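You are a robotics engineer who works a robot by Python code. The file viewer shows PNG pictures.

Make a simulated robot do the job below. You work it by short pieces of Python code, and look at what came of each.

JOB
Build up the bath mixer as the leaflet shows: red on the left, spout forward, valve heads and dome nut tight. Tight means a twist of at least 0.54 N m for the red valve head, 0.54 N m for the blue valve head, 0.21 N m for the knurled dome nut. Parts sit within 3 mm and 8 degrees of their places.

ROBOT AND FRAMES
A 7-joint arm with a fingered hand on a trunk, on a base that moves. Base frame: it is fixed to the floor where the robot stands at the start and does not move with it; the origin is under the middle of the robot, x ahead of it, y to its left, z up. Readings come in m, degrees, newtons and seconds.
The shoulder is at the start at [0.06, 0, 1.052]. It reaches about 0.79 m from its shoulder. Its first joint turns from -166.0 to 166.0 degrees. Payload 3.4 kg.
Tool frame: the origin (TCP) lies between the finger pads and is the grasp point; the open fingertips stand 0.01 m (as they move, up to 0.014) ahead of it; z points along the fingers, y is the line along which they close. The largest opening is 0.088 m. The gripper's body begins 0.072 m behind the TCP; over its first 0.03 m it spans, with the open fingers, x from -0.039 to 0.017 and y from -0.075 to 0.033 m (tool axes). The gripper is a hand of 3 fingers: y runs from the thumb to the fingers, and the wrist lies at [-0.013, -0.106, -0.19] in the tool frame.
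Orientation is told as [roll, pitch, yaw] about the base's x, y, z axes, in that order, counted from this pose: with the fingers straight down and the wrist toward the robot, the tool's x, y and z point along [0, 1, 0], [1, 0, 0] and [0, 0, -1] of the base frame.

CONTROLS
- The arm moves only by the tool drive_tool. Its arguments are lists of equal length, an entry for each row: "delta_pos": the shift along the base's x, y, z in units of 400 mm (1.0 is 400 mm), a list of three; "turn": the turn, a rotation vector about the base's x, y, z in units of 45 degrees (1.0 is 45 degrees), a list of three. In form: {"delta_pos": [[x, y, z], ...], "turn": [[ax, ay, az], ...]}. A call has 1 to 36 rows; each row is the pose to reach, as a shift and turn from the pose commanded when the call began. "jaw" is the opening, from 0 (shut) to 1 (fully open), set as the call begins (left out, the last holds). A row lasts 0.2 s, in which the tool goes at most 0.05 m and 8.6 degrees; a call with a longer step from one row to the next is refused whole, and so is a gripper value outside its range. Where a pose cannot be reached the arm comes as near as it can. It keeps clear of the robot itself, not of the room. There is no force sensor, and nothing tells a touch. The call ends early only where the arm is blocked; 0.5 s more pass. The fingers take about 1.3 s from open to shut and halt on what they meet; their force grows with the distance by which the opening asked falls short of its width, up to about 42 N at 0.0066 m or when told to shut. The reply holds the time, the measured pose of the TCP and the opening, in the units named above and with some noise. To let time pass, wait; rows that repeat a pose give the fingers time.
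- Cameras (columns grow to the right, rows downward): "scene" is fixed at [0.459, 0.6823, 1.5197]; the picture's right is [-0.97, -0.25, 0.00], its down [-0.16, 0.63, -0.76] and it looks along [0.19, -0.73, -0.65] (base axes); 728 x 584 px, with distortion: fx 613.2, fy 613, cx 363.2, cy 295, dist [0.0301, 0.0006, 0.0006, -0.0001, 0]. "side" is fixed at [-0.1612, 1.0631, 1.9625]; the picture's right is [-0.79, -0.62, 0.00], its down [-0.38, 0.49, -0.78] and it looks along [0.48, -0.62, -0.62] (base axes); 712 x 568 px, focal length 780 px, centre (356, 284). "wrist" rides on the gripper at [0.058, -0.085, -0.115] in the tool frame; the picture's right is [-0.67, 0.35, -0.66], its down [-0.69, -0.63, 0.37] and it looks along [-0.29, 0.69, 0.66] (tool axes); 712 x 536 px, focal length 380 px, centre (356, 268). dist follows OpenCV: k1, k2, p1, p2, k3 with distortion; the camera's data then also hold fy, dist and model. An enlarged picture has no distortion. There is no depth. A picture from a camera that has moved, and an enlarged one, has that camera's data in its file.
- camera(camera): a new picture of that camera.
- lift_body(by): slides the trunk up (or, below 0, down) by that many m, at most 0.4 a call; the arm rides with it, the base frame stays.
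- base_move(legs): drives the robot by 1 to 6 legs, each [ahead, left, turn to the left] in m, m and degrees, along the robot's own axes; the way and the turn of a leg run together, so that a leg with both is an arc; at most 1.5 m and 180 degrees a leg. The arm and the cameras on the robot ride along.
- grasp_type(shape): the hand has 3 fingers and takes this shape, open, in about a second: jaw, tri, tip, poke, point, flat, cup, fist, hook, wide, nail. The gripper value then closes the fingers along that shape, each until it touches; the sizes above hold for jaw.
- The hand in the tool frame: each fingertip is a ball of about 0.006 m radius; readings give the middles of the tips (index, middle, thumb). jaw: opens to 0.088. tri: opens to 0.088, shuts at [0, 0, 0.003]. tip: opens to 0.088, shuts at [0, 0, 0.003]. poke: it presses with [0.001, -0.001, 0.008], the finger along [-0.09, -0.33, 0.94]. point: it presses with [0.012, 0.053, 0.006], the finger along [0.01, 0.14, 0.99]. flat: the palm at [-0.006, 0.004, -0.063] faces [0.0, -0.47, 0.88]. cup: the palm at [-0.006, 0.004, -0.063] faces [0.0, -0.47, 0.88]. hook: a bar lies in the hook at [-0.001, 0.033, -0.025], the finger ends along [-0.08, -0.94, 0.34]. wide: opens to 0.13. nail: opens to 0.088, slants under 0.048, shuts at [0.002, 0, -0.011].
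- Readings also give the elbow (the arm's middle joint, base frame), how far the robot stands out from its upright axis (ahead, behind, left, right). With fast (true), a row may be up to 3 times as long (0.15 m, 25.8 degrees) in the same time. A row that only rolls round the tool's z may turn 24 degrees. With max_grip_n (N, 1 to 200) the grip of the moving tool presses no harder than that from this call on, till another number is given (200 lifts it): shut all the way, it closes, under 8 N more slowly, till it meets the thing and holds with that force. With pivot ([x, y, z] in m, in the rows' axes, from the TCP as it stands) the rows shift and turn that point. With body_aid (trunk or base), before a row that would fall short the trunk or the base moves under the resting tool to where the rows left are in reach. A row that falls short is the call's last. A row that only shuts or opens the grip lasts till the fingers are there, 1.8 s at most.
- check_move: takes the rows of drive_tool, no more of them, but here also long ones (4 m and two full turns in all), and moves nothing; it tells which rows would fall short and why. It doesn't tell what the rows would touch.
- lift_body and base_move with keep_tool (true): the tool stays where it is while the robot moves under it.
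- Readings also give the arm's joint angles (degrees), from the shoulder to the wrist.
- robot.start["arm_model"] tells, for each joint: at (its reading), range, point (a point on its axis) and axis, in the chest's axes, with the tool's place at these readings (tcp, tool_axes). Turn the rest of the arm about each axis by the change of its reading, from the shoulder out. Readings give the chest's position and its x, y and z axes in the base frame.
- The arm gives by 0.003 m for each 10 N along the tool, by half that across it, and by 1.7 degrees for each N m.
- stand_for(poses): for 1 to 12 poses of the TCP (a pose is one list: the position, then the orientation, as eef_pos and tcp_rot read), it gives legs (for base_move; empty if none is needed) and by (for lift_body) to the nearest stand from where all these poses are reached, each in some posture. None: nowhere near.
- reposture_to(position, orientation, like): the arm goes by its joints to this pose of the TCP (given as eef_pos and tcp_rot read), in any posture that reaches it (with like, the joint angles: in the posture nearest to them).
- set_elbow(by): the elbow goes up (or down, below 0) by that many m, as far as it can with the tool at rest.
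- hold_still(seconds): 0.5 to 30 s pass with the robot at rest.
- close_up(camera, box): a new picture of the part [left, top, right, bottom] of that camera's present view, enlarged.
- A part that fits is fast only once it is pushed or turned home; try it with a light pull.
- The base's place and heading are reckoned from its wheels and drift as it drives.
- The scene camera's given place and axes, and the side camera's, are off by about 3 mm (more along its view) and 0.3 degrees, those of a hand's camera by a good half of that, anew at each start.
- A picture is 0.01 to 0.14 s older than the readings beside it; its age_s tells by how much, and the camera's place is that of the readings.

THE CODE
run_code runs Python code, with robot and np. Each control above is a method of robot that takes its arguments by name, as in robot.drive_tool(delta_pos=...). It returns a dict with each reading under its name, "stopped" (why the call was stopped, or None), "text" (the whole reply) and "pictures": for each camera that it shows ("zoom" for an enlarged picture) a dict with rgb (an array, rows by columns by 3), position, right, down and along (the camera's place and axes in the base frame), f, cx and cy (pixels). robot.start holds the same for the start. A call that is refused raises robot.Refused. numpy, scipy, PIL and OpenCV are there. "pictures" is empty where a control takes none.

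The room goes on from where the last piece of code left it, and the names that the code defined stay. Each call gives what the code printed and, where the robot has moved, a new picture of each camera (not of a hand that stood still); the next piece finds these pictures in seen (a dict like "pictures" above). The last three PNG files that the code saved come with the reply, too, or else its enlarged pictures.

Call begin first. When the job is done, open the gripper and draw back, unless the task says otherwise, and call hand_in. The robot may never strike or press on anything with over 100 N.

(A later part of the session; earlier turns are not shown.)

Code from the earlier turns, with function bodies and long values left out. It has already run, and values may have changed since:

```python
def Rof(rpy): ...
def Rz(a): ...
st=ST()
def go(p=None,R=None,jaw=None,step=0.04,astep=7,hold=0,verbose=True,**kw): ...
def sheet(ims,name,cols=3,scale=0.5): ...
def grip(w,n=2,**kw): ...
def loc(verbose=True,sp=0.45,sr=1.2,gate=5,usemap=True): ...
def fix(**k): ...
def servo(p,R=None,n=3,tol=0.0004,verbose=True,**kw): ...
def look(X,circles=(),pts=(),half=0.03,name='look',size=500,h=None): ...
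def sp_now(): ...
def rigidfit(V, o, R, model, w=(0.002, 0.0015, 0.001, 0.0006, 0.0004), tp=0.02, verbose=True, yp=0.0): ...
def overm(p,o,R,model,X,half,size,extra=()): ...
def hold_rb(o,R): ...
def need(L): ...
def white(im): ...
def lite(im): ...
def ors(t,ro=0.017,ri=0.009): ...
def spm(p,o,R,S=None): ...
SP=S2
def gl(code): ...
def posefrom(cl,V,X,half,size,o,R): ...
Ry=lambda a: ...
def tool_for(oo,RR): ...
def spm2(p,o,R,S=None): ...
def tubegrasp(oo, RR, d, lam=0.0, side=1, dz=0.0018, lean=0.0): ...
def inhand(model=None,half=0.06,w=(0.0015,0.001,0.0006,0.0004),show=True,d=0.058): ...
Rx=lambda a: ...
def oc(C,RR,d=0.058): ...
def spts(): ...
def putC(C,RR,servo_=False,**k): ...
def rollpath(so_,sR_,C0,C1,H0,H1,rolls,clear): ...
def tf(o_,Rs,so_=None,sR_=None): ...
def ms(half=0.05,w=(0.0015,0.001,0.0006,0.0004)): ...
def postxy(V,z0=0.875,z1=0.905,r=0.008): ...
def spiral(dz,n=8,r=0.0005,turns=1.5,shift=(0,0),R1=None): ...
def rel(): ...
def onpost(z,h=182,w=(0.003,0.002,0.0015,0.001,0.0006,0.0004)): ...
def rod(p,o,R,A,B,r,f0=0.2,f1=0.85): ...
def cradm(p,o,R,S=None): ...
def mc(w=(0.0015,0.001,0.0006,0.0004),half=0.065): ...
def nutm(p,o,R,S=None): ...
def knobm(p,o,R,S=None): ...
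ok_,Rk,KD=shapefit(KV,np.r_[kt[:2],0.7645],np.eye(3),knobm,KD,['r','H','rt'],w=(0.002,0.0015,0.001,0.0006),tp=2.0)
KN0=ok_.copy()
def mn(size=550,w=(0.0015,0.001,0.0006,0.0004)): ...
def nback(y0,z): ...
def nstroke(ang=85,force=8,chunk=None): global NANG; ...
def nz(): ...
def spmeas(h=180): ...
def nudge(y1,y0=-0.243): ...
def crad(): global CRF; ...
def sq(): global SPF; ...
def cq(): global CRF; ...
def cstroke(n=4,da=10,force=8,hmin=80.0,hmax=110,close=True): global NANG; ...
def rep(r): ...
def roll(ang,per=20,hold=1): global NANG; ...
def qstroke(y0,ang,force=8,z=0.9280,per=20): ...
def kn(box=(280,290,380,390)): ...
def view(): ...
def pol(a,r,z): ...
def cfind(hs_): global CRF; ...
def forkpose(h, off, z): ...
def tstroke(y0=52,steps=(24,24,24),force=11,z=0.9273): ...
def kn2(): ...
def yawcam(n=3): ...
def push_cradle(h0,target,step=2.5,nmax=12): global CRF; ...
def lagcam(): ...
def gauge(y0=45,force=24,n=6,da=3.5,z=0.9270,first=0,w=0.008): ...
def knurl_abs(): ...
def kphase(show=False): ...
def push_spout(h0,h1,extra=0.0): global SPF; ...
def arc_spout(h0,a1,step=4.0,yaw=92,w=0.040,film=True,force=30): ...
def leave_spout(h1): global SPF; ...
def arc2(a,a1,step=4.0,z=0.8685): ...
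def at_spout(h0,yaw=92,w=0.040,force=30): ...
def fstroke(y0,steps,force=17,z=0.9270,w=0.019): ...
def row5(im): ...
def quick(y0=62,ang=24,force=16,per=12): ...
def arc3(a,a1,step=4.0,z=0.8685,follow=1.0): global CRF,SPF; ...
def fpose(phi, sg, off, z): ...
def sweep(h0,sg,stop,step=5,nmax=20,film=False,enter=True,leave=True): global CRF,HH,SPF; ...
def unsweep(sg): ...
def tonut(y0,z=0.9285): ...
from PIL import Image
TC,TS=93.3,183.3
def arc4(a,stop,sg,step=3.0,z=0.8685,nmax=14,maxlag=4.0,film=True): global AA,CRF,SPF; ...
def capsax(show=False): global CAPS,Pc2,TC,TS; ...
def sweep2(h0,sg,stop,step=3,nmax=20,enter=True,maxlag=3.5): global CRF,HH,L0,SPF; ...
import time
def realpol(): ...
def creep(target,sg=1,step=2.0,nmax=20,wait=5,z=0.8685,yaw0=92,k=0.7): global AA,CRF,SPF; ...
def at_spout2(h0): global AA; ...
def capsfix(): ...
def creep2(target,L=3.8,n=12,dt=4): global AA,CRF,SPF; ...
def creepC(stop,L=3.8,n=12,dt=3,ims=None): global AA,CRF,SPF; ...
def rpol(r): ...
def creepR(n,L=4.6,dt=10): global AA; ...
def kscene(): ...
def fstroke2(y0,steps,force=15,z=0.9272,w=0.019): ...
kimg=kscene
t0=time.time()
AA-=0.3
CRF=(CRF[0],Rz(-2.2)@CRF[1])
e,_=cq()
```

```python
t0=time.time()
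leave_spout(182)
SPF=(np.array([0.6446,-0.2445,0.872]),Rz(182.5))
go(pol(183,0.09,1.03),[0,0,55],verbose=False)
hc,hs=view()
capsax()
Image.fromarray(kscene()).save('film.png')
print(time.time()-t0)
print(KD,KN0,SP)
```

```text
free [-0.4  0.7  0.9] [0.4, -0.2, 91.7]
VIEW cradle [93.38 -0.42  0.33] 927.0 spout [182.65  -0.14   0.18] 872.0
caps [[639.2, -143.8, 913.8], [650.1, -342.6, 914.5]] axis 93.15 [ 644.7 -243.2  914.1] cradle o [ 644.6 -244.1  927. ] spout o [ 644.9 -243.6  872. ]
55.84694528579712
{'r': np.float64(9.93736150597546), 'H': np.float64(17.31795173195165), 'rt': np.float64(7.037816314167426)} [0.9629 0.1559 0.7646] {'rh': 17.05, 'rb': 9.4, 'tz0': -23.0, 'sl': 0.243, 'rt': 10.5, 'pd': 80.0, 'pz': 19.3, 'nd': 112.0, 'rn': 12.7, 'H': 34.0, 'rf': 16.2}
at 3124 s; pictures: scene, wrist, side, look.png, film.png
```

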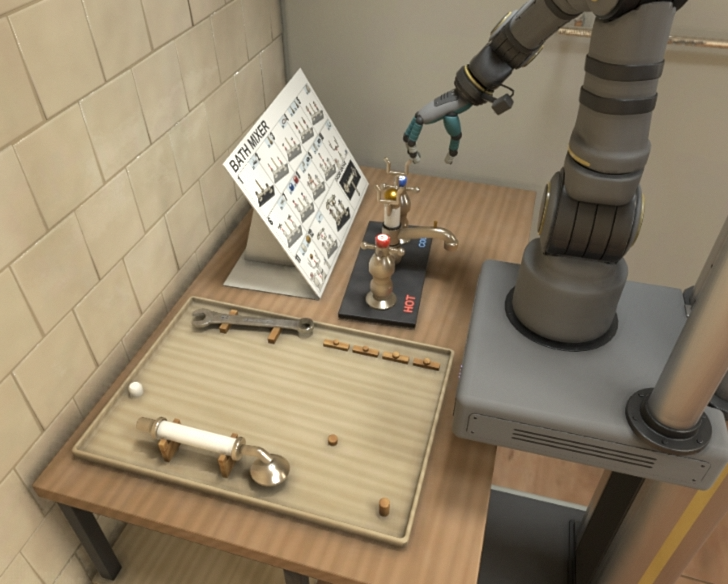

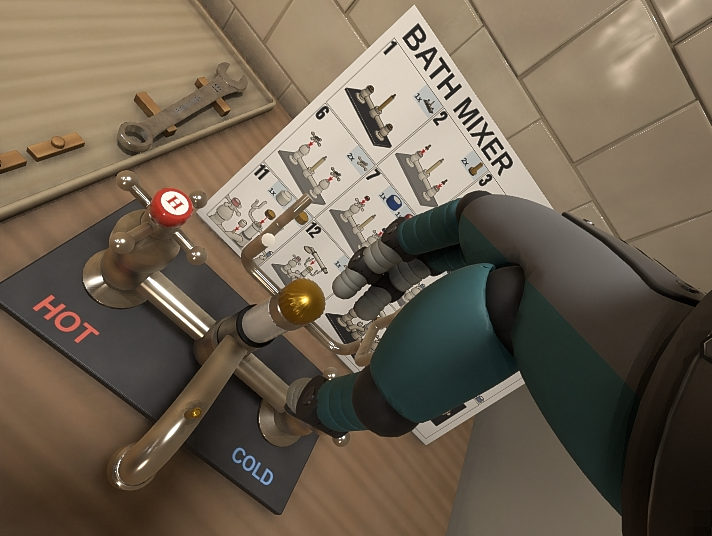

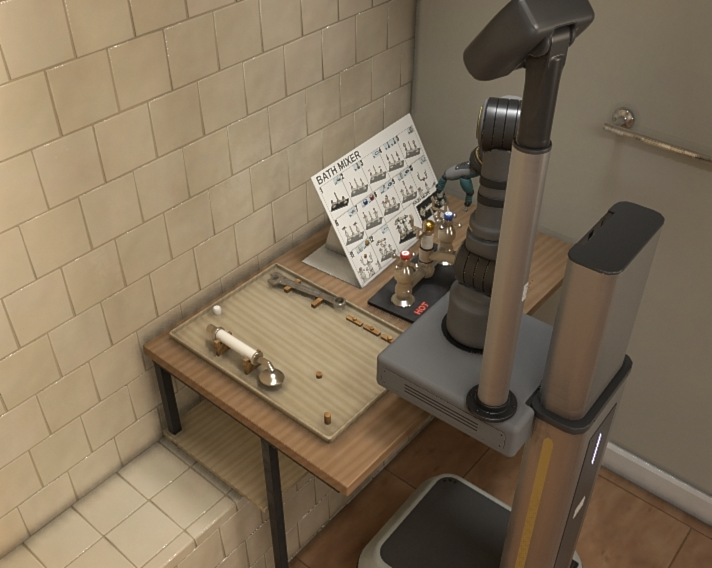

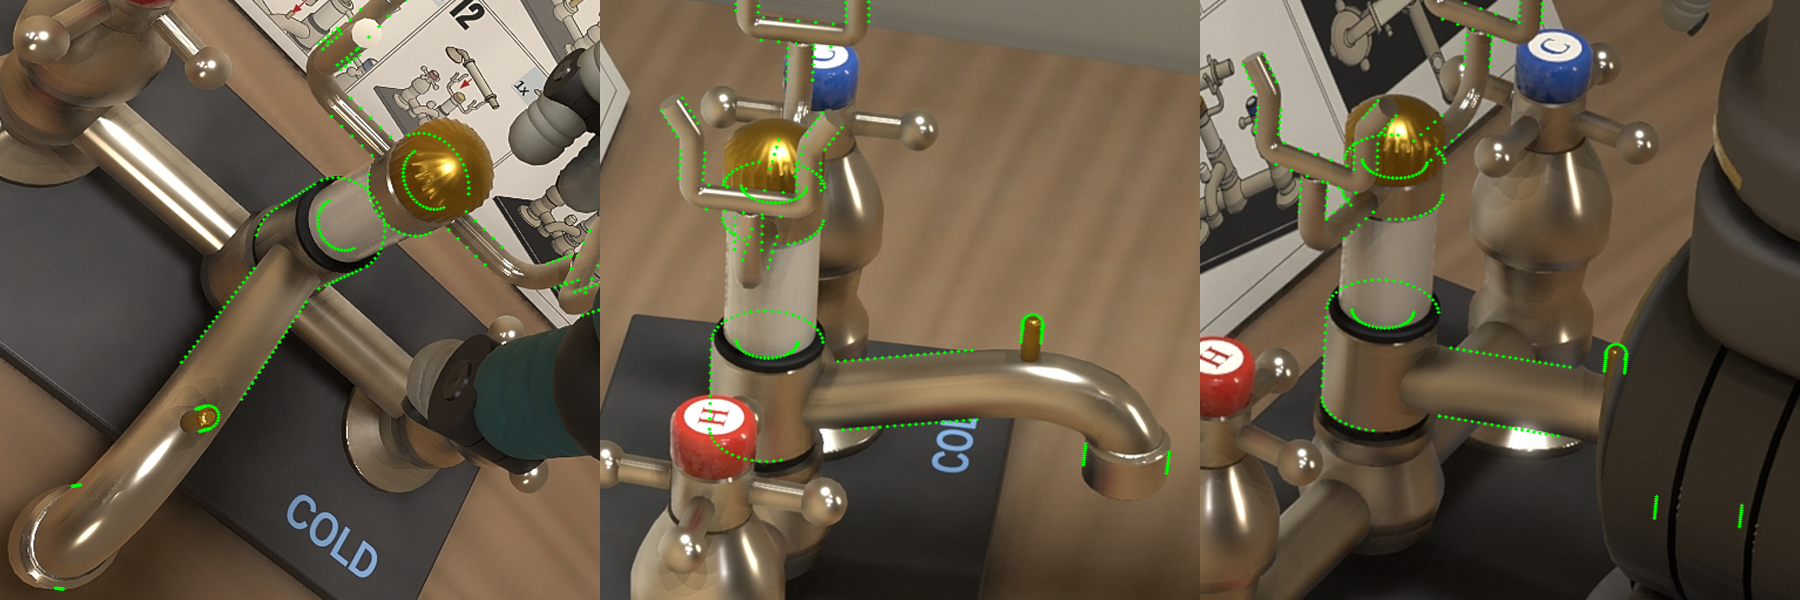

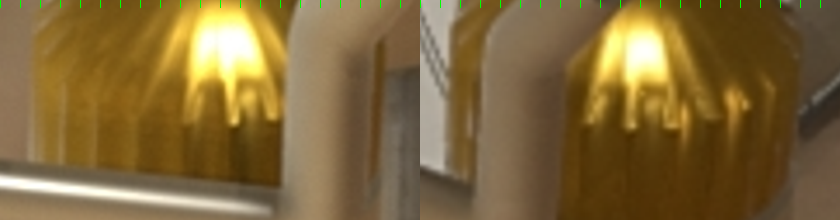

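```python
Pc2=np.array([0.6447,-0.2439,0.0]);SPF_OK=SPF;CRF_OK=CRF
for y in (-30,0,20,35,50):
    try: need([(KN0+[0,0,0.012],Rof([0,0,y]))]);print(y,'ok')
    except Exception as e: print(y,str(e)[:200])
go([0.62,-0.15,1.04],[0,0,5],verbose=False)
go([0.86,0.10,0.95],[0,0,10],verbose=False)
servo(KN0+[0,0,0.075],[0,0,20],n=2)
V=look(KN0+[0,0,0.009],half=0.05,name=None)
o,R=rigidfit(V,KN0,np.eye(3),knobm,tp=2.0,yp=1.0)
sheet([overm(p,o,R,knobm,KN0+[0,0,0.009],0.05,600) for p in V],'look',3,1)
KN1=o
```

```text
-30 ok
0 ok
20 ok
35 ok
50 ok
servo 1 [962.6 156.5 840.7] [ 0.05  0.11 20.17] open 0.0393 q [-1.3, 66.2, 17.7, 61.3, -19.3, 18.3, -0.5]
rigid [962.54 156.28 765.54] ypr [ 0.02 -1.75 -1.31] n 250 med 0.064
at 3131 s; pictures: scene, wrist, side, look.png
```

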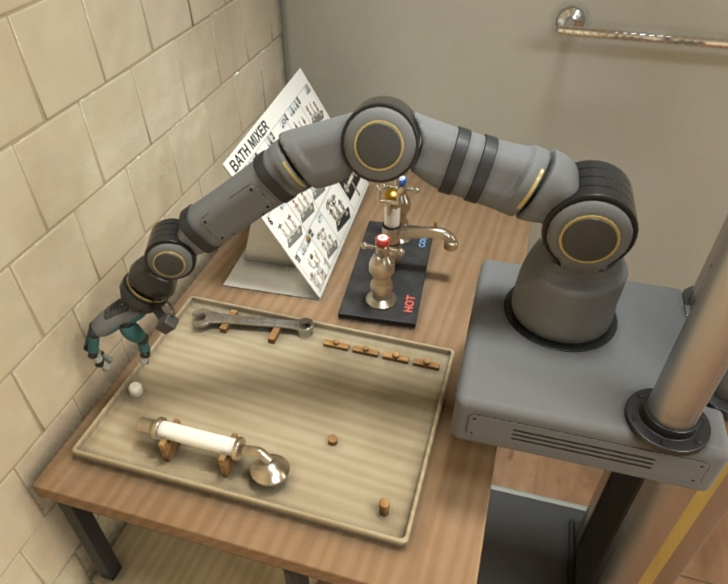

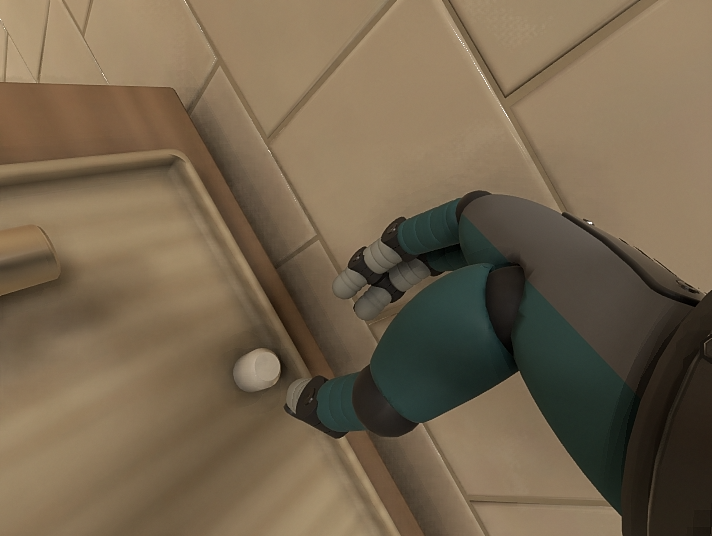

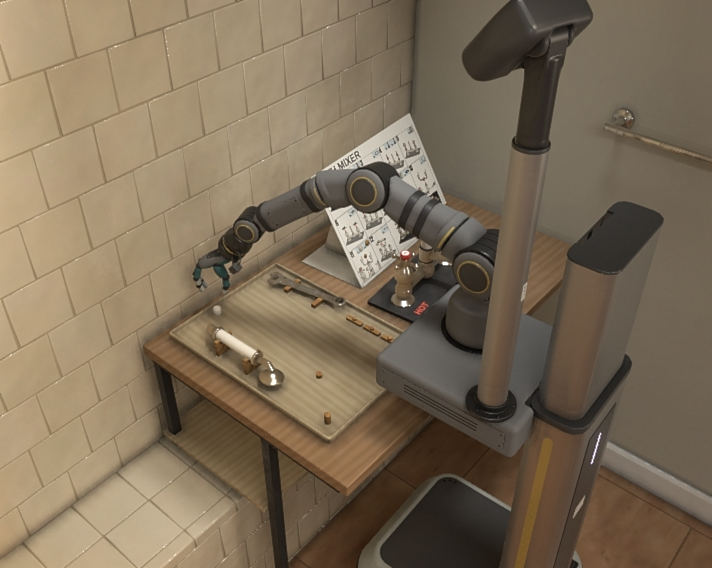

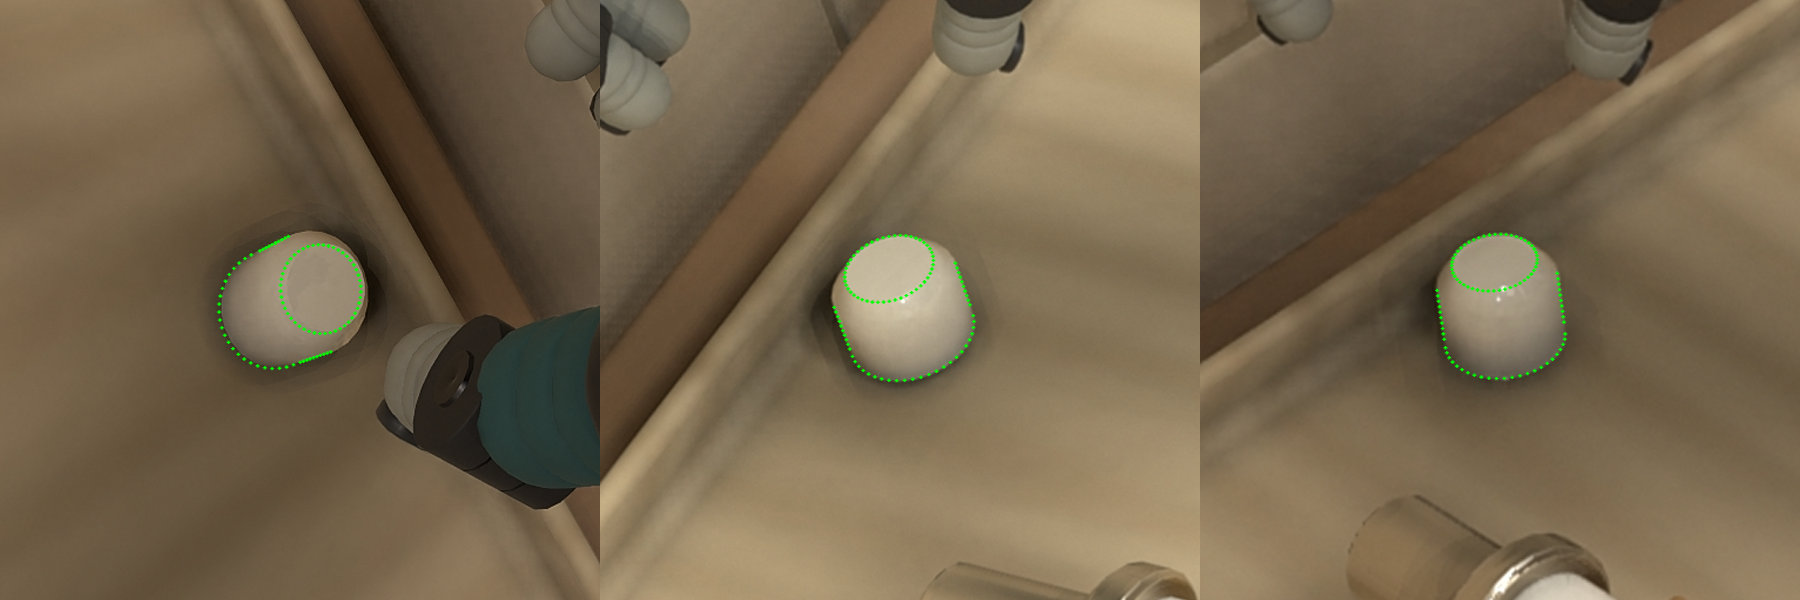

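```python
t0=time.time()
KN1=np.array([0.9626,0.1562,0.7648])
for y in (60,70,80):
    try: need([(KN1+[0,0,0.06],Rof([0,0,y])),(KN1+[0,0,0.012],Rof([0,0,y]))]);print(y,'ok')
    except Exception as e: print(y,str(e)[:300])
grip(0.029,n=2,max_grip_n=4)
R_=Rof([0,0,70]);KOFF=np.array([0,0.0009,0])
servo(KN1+[0,0,0.045]-R_@KOFF,R_,n=2)
servo(KN1+[0,0,0.030]-R_@KOFF,R_,n=2,step=0.01)
def tipsW(): return np.array([st.mp+st.mR@np.array(t) for t in st.last['fingertips']])
V=look(KN1+[0,0,0.015],half=0.04,name=None)
o,R=rigidfit(V,KN1,np.eye(3),knobm,tp=2.0,yp=1.0)
sheet([overm(p,o,R,knobm,KN1+[0,0,0.015],0.04,600,[tipsW()]) for p in V],'look',3,1)
print(np.round((tipsW()-o)*1e3,1),time.time()-t0)
```

```text
60 would fall short: row 4 (row 4: the arm is stretched; short by 0.036 m and 0.0 degrees; the last pose is in reach with the trunk moved by -0.05 m; with body_aid the robot looks for a place from which the rows are in reach)
70 would fall short: row 4, 5 (row 4: the arm is stretched; short by 0.003 m and 8.0 degrees; no clear posture reaches the last pose from here; it does with the base 0.1 m ahead and 0.0 to the left; it does with the tool turned by [-10.0, -28.0, 0.0] degrees about the base axes; with body_aid the robot
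80 would fall short: row 3, 4, 5 (row 3: the arm is stretched; short by 0.001 m and 3.0 degrees; no clear posture reaches the last pose from here; it does with the base 0.1 m ahead and 0.0 to the left; it does with the tool turned by [-5.0, -30.0, 0.0] degrees about the base axes; with body_aid the rob
servo 1 [960.7 156.  815.9] [-0.01  0.03 61.08] open 0.0283 q [0.6, 95.9, 53.3, 12.8, -20.8, 56.5, -65.6]
servo 1 [959.3 154.9 814.9] [-0.07  0.05 61.53] open 0.0283 q [0.8, 96.0, 53.4, 12.9, -20.7, 56.8, -66.2]
rigid [962.12 156.65 765.83] ypr [ 0.   -0.33 -0.21] n 261 med 0.08
[[  0.5  19.2  45.9]
 [ 14.2  12.   46. ]
 [-12.3 -20.   46.1]] 10.455123662948608
at 3136 s; pictures: scene, wrist, side, look.png
```

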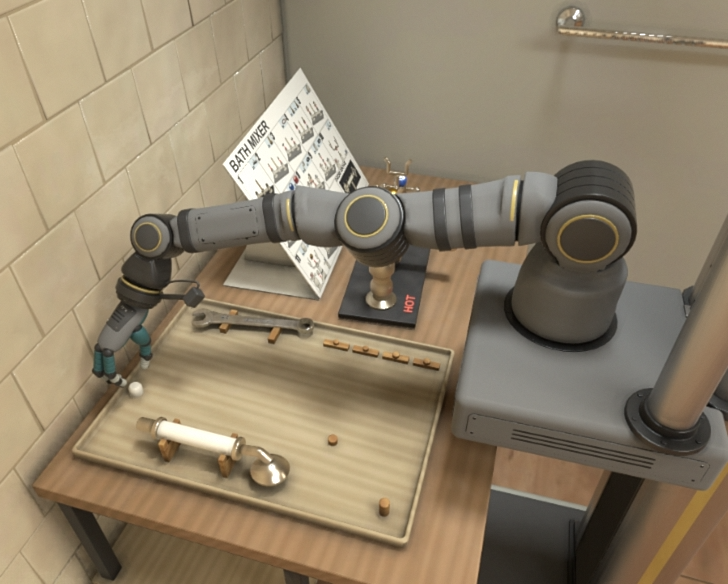

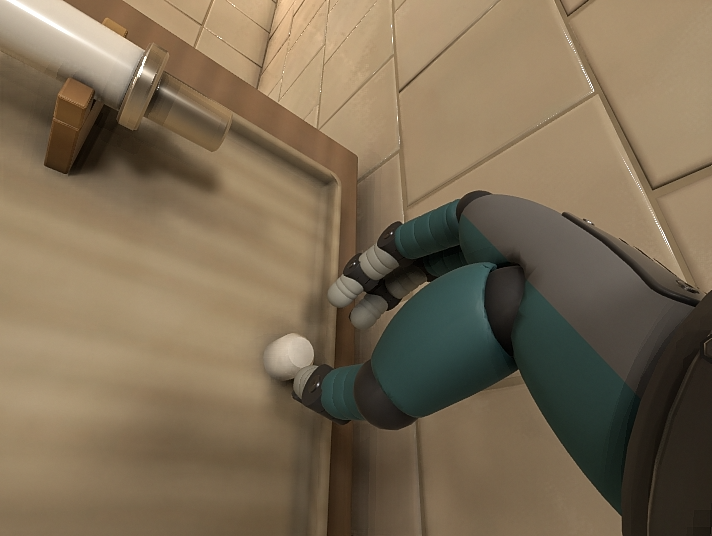

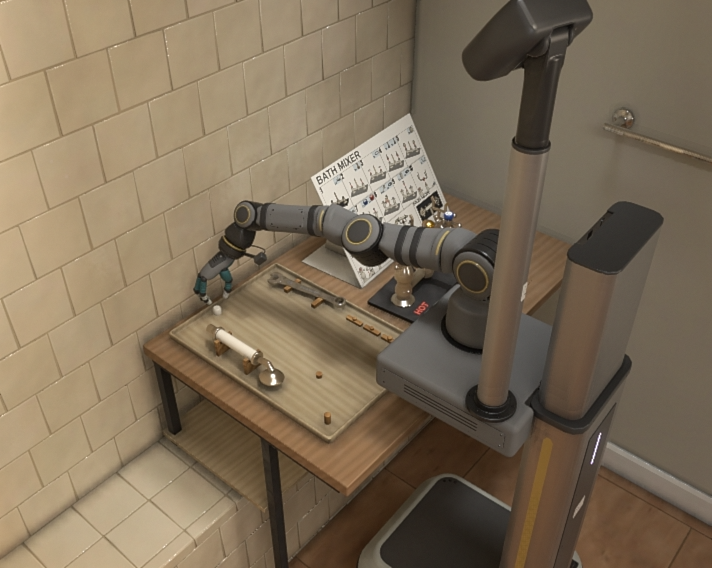

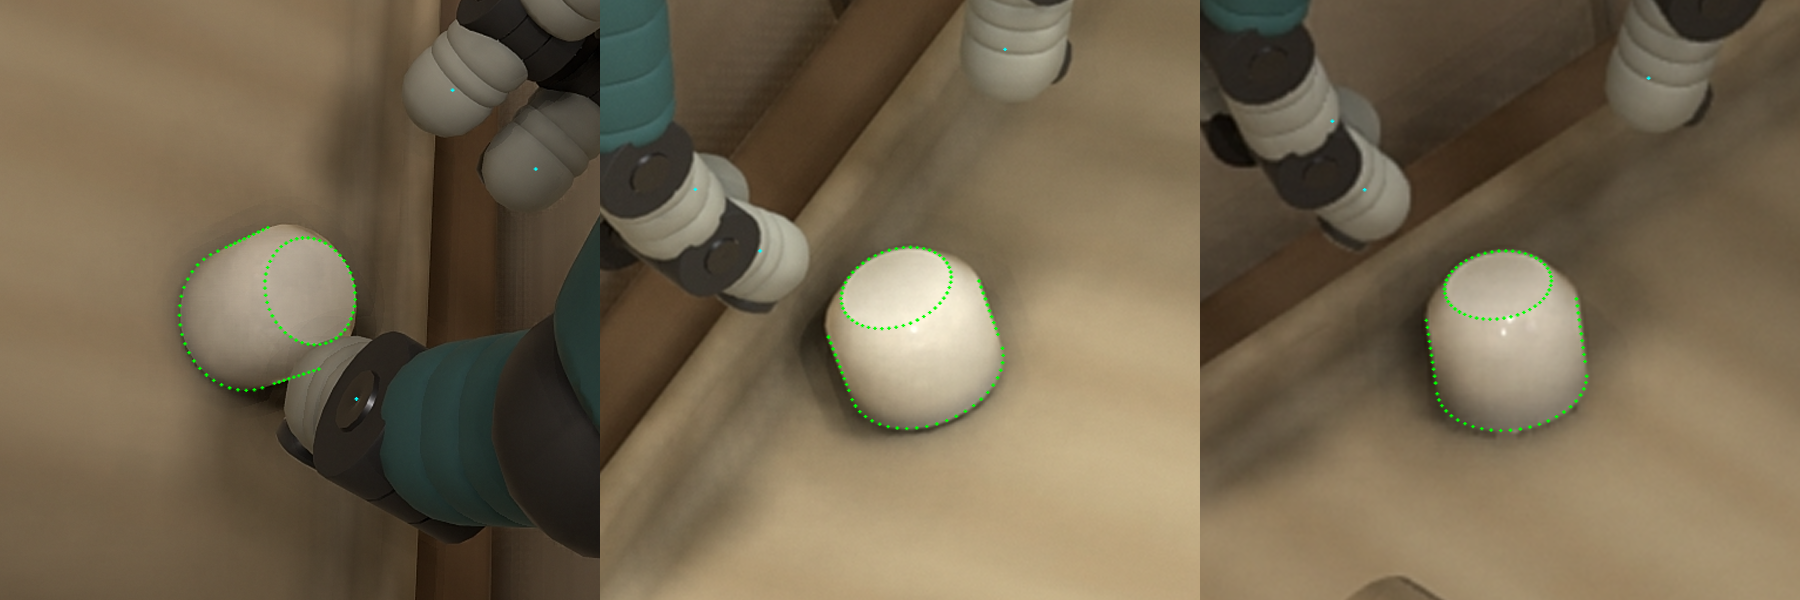

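```python
t0=time.time()
fix(verbose=False)
R_=Rof([0,0,47]);KOFF=np.array([0,0.0015,0]);KN1=np.array([0.9623,0.1565,0.7650])
need([(KN1+[0,0,0.05],R_),(KN1+[0,0,0.012],R_)])
grip(0.0255,n=2)
servo(KN1+[0,0,0.045]-R_@KOFF,R_,n=1)
servo(KN1+[0,0,0.029]-R_@KOFF,R_,n=2,step=0.01)
V=look(KN1+[0,0,0.015],half=0.04,name=None)
o,R=rigidfit(V,KN1,np.eye(3),knobm,tp=2.0,yp=1.0)
rim=[np.array([[KN1[0]+d,KN1[1]+y,z] for y in np.arange(-0.03,0.04,0.01)]) for d,z in ((0.026,0.7650),(0.026,0.776))]
sheet([overm(p,o,R,knobm,KN1+[0,0,0.015],0.04,600,[tipsW()]+rim) for p in V],'look',3,1)
print(np.round((tipsW()-o)*1e3,1),'knob in tool',np.round(st.mR.T@(o-st.mp)*1e3,1),time.time()-t0)
```

```text
servo 0 [960.  155.6 809.2] [ 0.12  0.13 46.99] open 0.0262 q [10.5, 84.0, 45.1, 43.9, -23.6, 34.5, -43.1]
servo 1 [962.  153.2 794.3] [ 0.2   0.23 47.09] open 0.0262 q [9.4, 87.0, 45.3, 40.3, -23.4, 34.9, -44.9]
rigid [963.53 155.34 764.88] ypr [ 0.11 -3.86 -3.15] n 240 med 0.091
[[  6.1  16.1  25.8]
 [ 16.4   7.   25.5]
 [-15.  -16.3  28. ]] knob in tool [ 0.3  2.8 29.5] 10.18152904510498
at 3139 s; pictures: scene, wrist, side, look.png
```

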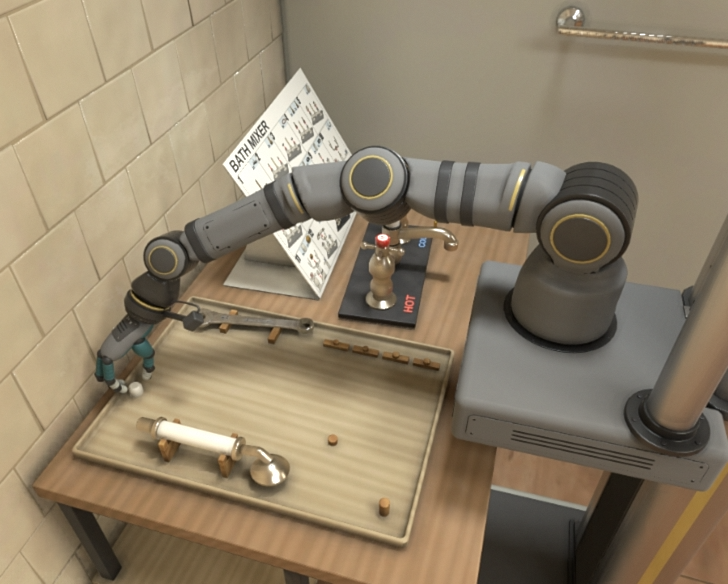

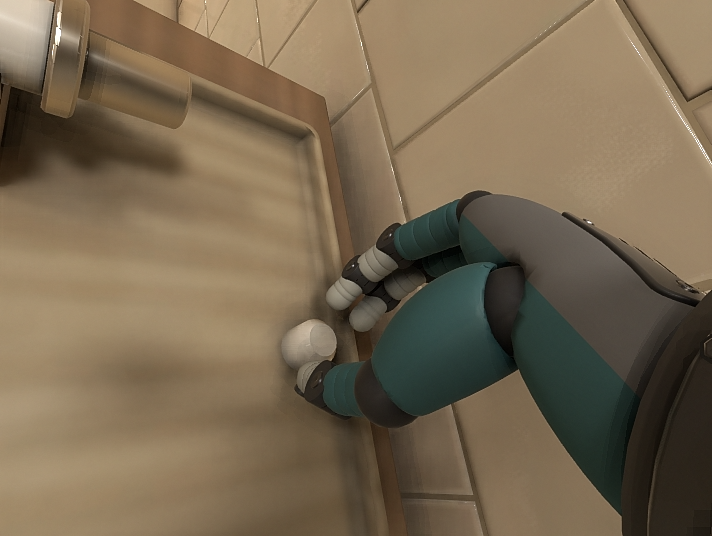

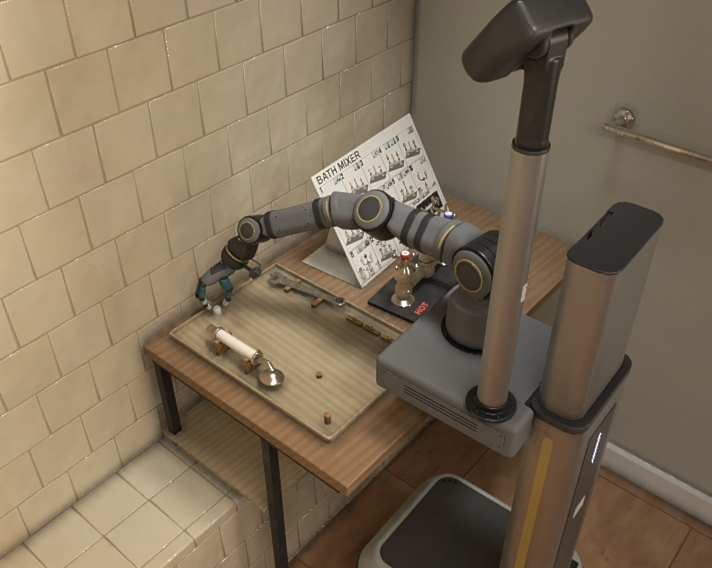

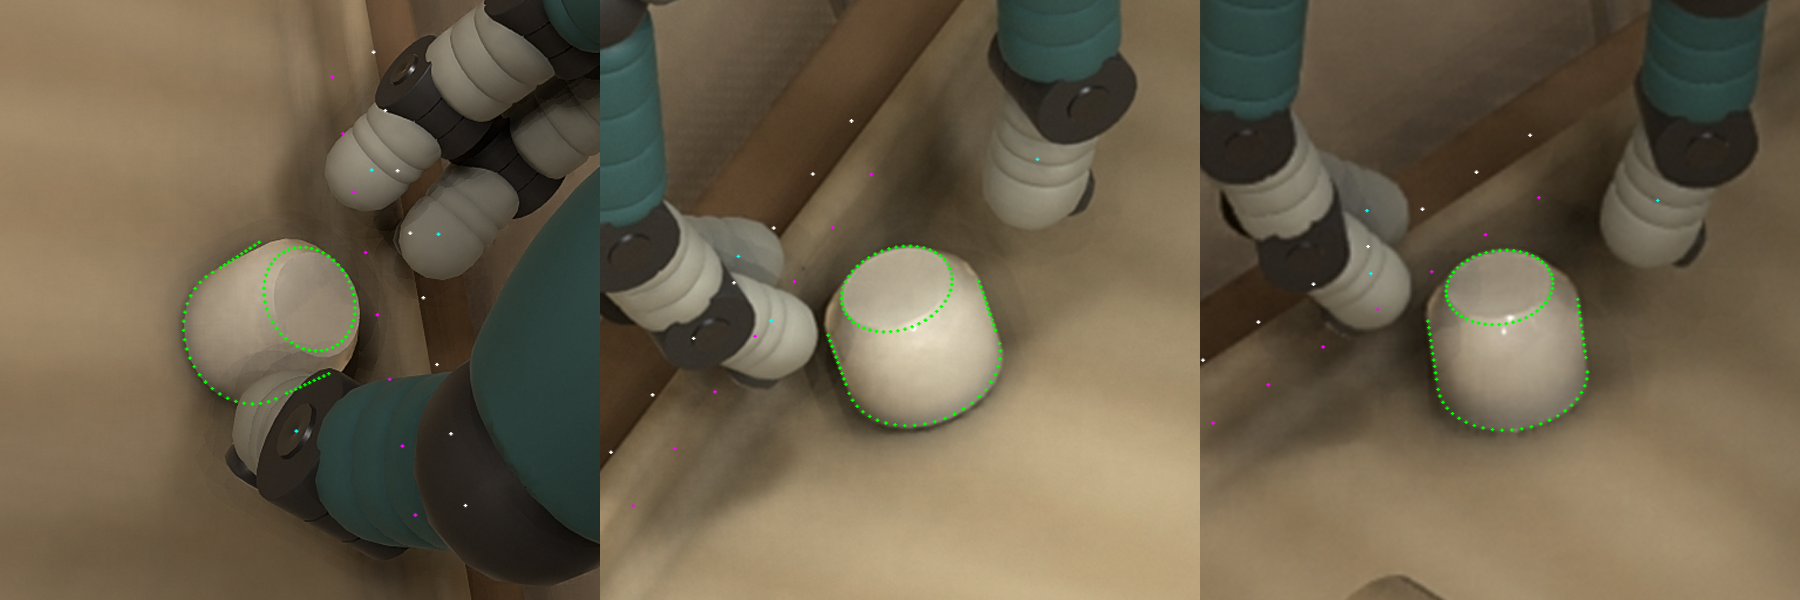

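```python
t0=time.time()
fix(verbose=False);go(st.p+[0,0,0.02],verbose=False)
KN1=np.array([0.9626,0.1562,0.7648]);KOFF=np.array([0,0.0009,0.002])
for t_ in (14,17,20,24):
    R_=Ry(-t_)@Rof([0,0,80])
    try: need([(KN1+[0,0,0.05],R_),(KN1+[0,0,0.010],R_)]);print(t_,'ok');break
    except Exception as e: print(t_,str(e)[:150])
else: raise SystemExit
grip(0.029,n=2)
go(KN1+[-0.01,0,0.05],Ry(-t_)@Rof([0,0,55]),verbose=False)
servo(KN1+[0,0,0.045]-R_@KOFF,R_,n=1)
servo(KN1+[0,0,0.029]-R_@KOFF,R_,n=2,step=0.01)
V=look(KN1+[0,0,0.015],half=0.04,name=None)
o,R=rigidfit(V,KN1,np.eye(3),knobm,tp=5.0,yp=1.0)
rim=[np.array([[KN1[0]+d,KN1[1]+y,z] for y in np.arange(-0.03,0.04,0.01)]) for d,z in ((0.019,0.7650),(0.019,0.776))]
sheet([overm(p,o,R,knobm,KN1+[0,0,0.015],0.04,600,[tipsW()]+rim) for p in V],'look',3,1)
print(np.round((tipsW()-o)*1e3,1),time.time()-t0)
```

```text
14 ok
servo 0 [962.  157.2 810.7] [-13.96  -2.4   80.6 ] open 0.0289 q [12.0, 93.2, 62.9, 33.5, -29.3, 47.9, -86.7]
servo 1 [962.9 155.6 794.9] [-13.78  -2.43  80.48] open 0.0289 q [9.2, 96.3, 63.3, 27.5, -28.6, 49.1, -89.3]
rigid [962.62 156.13 765.1 ] ypr [ 0. -0. -0.] n 247 med 0.055
[[ -2.2  20.3  26. ]
 [ 11.1  18.4  29.5]
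 [ -3.3 -22.   27. ]] 12.522648572921753
at 3144 s; pictures: scene, wrist, side, look.png
```

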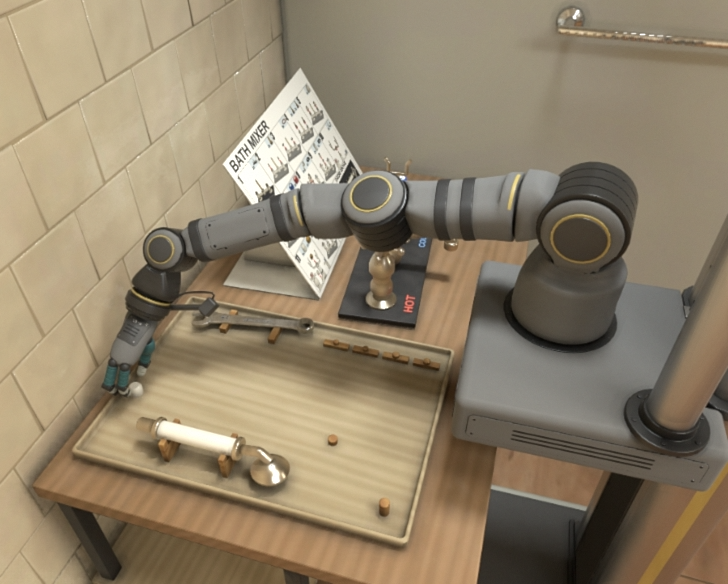

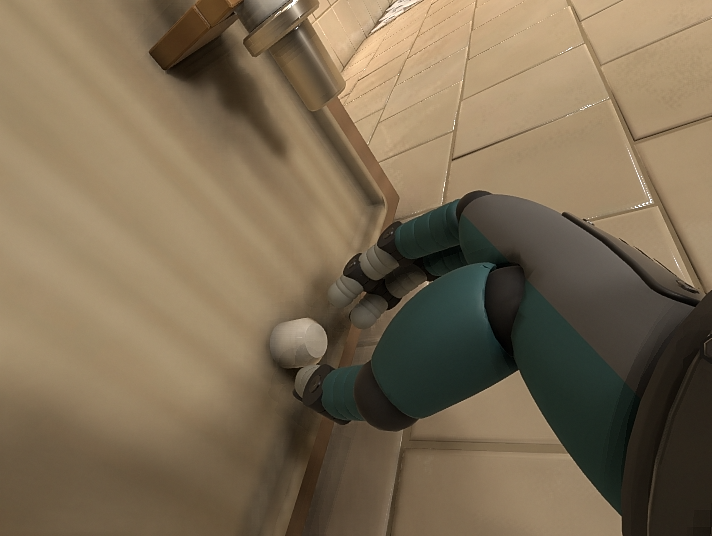

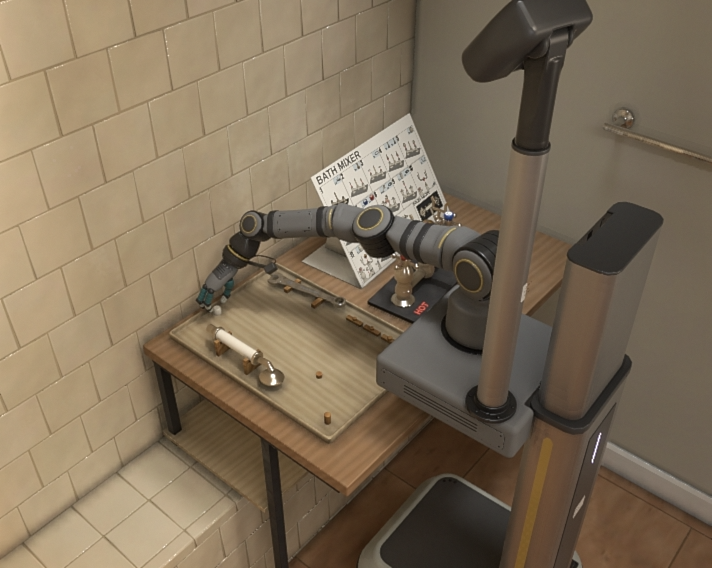

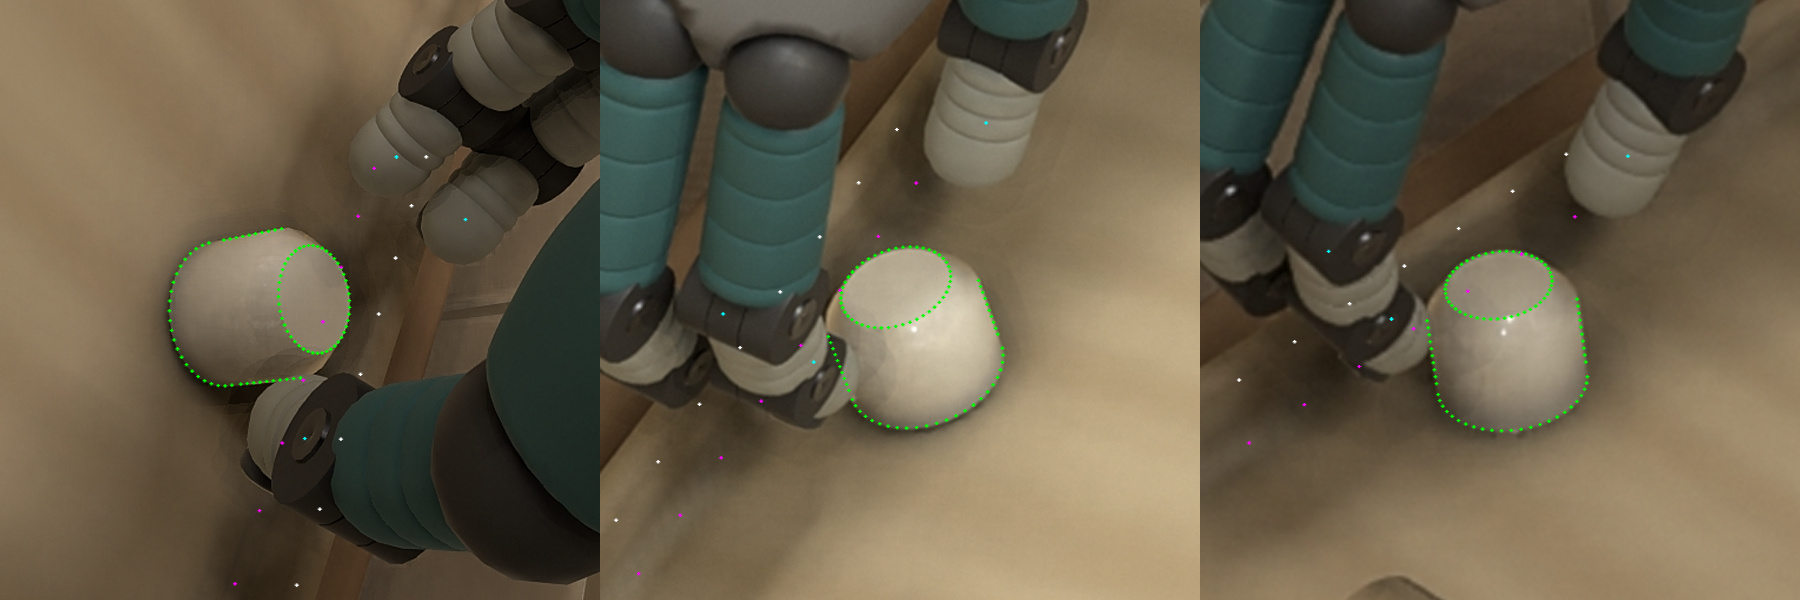

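```python
t0=time.time()
P_=KN1+[-0.0006,0.0002,0.0112]-R_@KOFF
need([(P_,R_)])
servo(P_+[0,0,0.006],R_,n=1,step=0.006);servo(P_,R_,n=2,step=0.003)
print(np.round((tipsW()-KN1)*1e3,1))
r=grip(0.010,n=5,max_grip_n=4);print(r['opening'],r['fingertips'])
r=grip(0.010,n=2,max_grip_n=6);print(r['opening'])
go(st.p+[0,0,0.004],step=0.002,hold=1,verbose=False);loc(verbose=False)
V=look(KN1+[0,0,0.012],half=0.03,name=None)
o,R=rigidfit(V,KN1+[0,0,0.003],np.eye(3),knobm,tp=0.05,yp=1.0);hold_rb(o,R)
sheet([overm(p,o,R,knobm,KN1+[0,0,0.012],0.03,600,[tipsW()]) for p in V],'look',3,1)
print(np.round((tipsW()-o)*1e3,1),time.time()-t0)
```

```text
servo 0 [960.3 157.2 784.8] [-13.84  -2.39  80.45] open 0.0289 q [8.8, 97.5, 63.3, 26.7, -28.4, 48.6, -90.2]
servo 1 [960.2 155.9 779. ] [-13.72  -2.75  80.3 ] open 0.0289 q [7.5, 101.3, 72.0, 22.0, -36.5, 50.9, -90.8]
[[ -4.8  20.5  10.6]
 [  8.5  18.6  14.1]
 [ -6.  -21.7  11.3]]
0.0148 [[0.007, 0.012, 0.0021], [-0.008, 0.013, 0.003], [0.0, -0.0135, 0.0024]]
0.0147
rigid [962.41 155.85 768.75] ypr [ 0.01 -1.65 -0.47] n 200 med 0.064
[[ -7.3  12.7  10.1]
 [  7.4  11.1  12.9]
 [ -4.8 -13.6  10.3]] 14.97350001335144
at 3150 s; pictures: scene, wrist, side, look.png
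```

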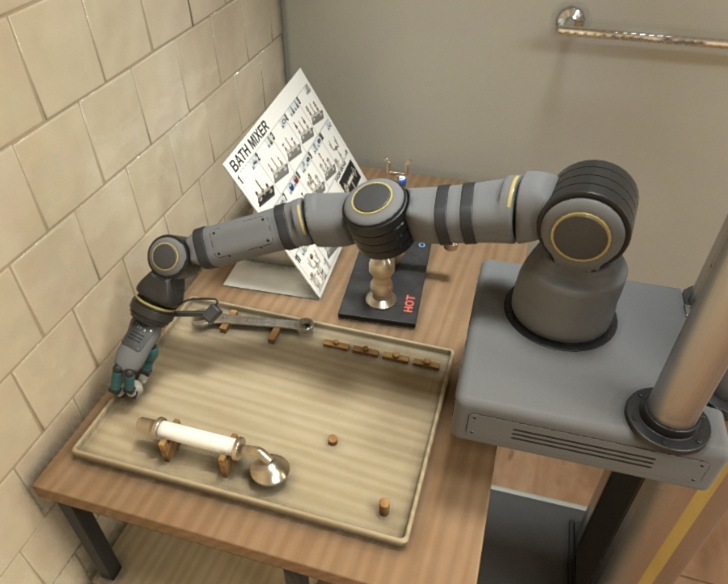

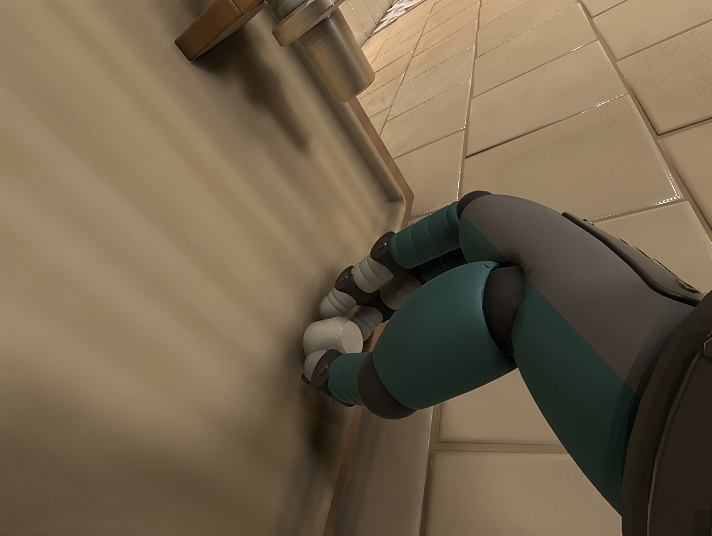

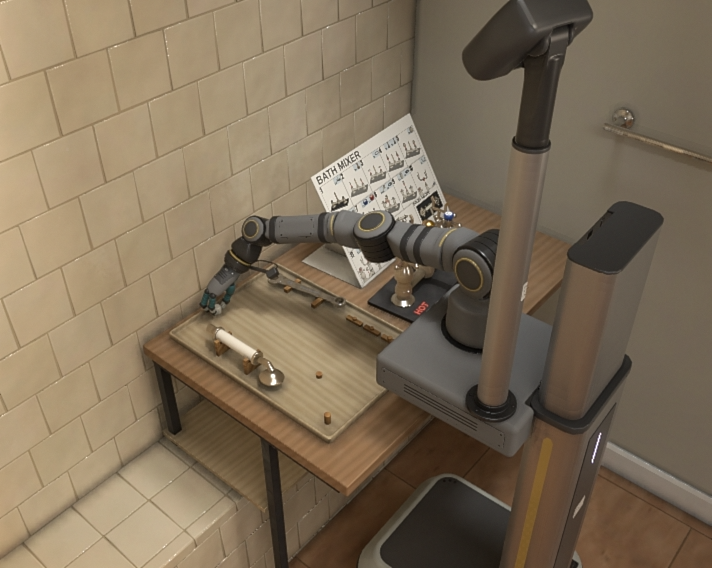

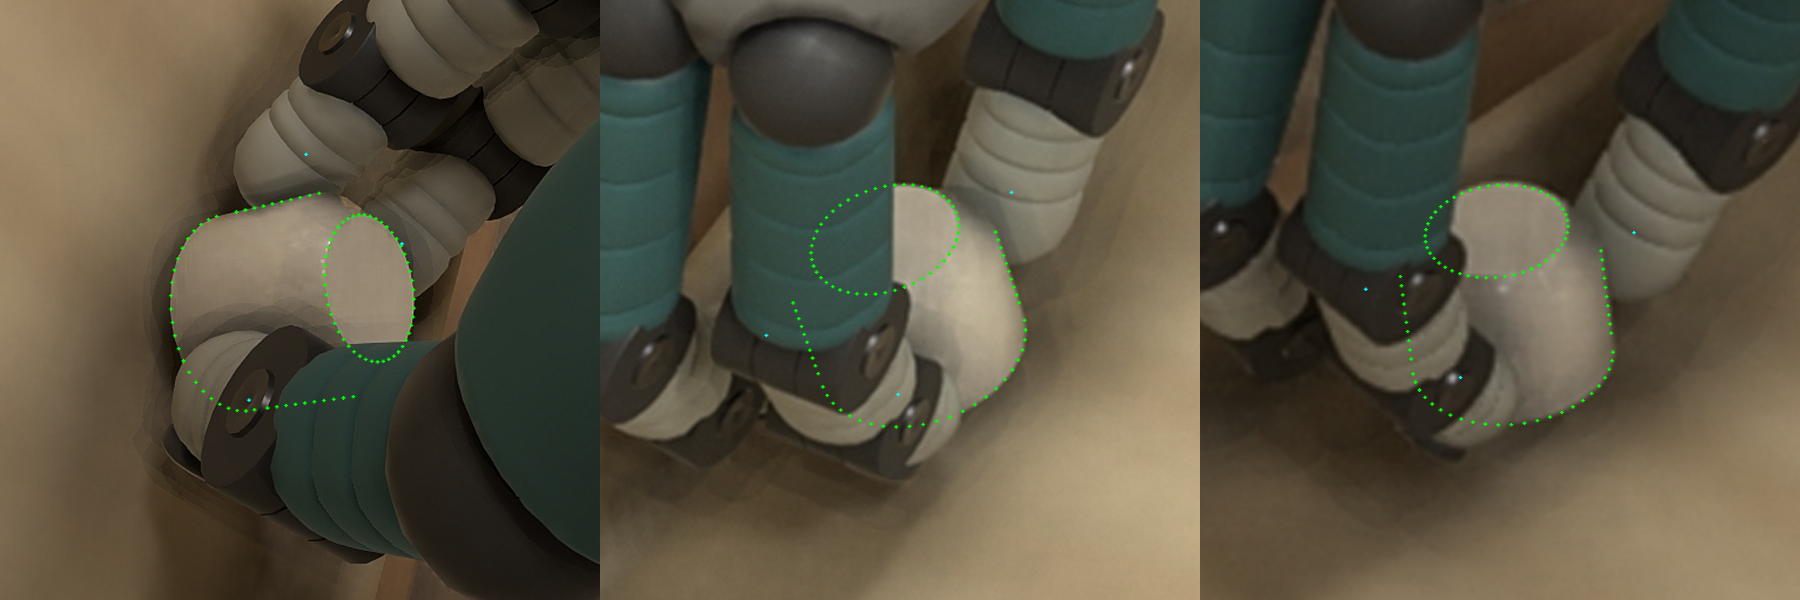

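```python
t0=time.time()
KN2=np.array([0.86,0.12,0.7650])
go(KN2+[0,0,0.006]-st.R@st.so,step=0.02,verbose=False)
servo(KN2+[0,0,0.002]-st.R@st.so,n=2,step=0.003)
go(st.p+[0,0,-0.0025],step=0.0013,hold=1,verbose=False);loc(verbose=False);print(np.round(sp_now()[0]*1e3,1))
grip(0.032,n=5,max_grip_n=10)
go(st.p+[0,0,0.035],step=0.012,verbose=False)
R_=Rof([0,0,30]);KOFF=np.array([0,0.0009,0])
go(KN2+[0,0,0.05],R_,verbose=False)
servo(KN2+[0,0,0.034],R_,n=2)
V=look(KN2+[0,0,0.012],half=0.035,name=None)
o,R=rigidfit(V,KN2,np.eye(3),knobm,tp=5.0,yp=1.0);KN2=o
sheet([overm(p,o,R,knobm,KN2+[0,0,0.012],0.035,600,[tipsW()]) for p in V],'look',3,1)
print(np.round((tipsW()-o)*1e3,1),time.time()-t0)
```

```text
servo 1 [856.8 120.6 780.4] [-13.63  -2.49  80.43] open 0.014 q [40.9, 87.8, 61.9, 83.4, -49.2, 27.7, -70.6]
[860.4 119.8 765.4]
servo 1 [859.4 121.2 798.8] [ 0.01 -0.13 29.84] open 0.0304 q [12.1, 57.2, 23.3, 94.7, -24.0, -1.7, -10.5]
rigid [859.05 119.81 764.92] ypr [-0.  0. -0.] n 232 med 0.083
[[ 15.5  18.2  30.4]
 [ 23.7   5.8  29.9]
 [-18.8  -9.3  30.6]] 18.806166648864746
at 3160 s; pictures: scene, wrist, side, look.png
```

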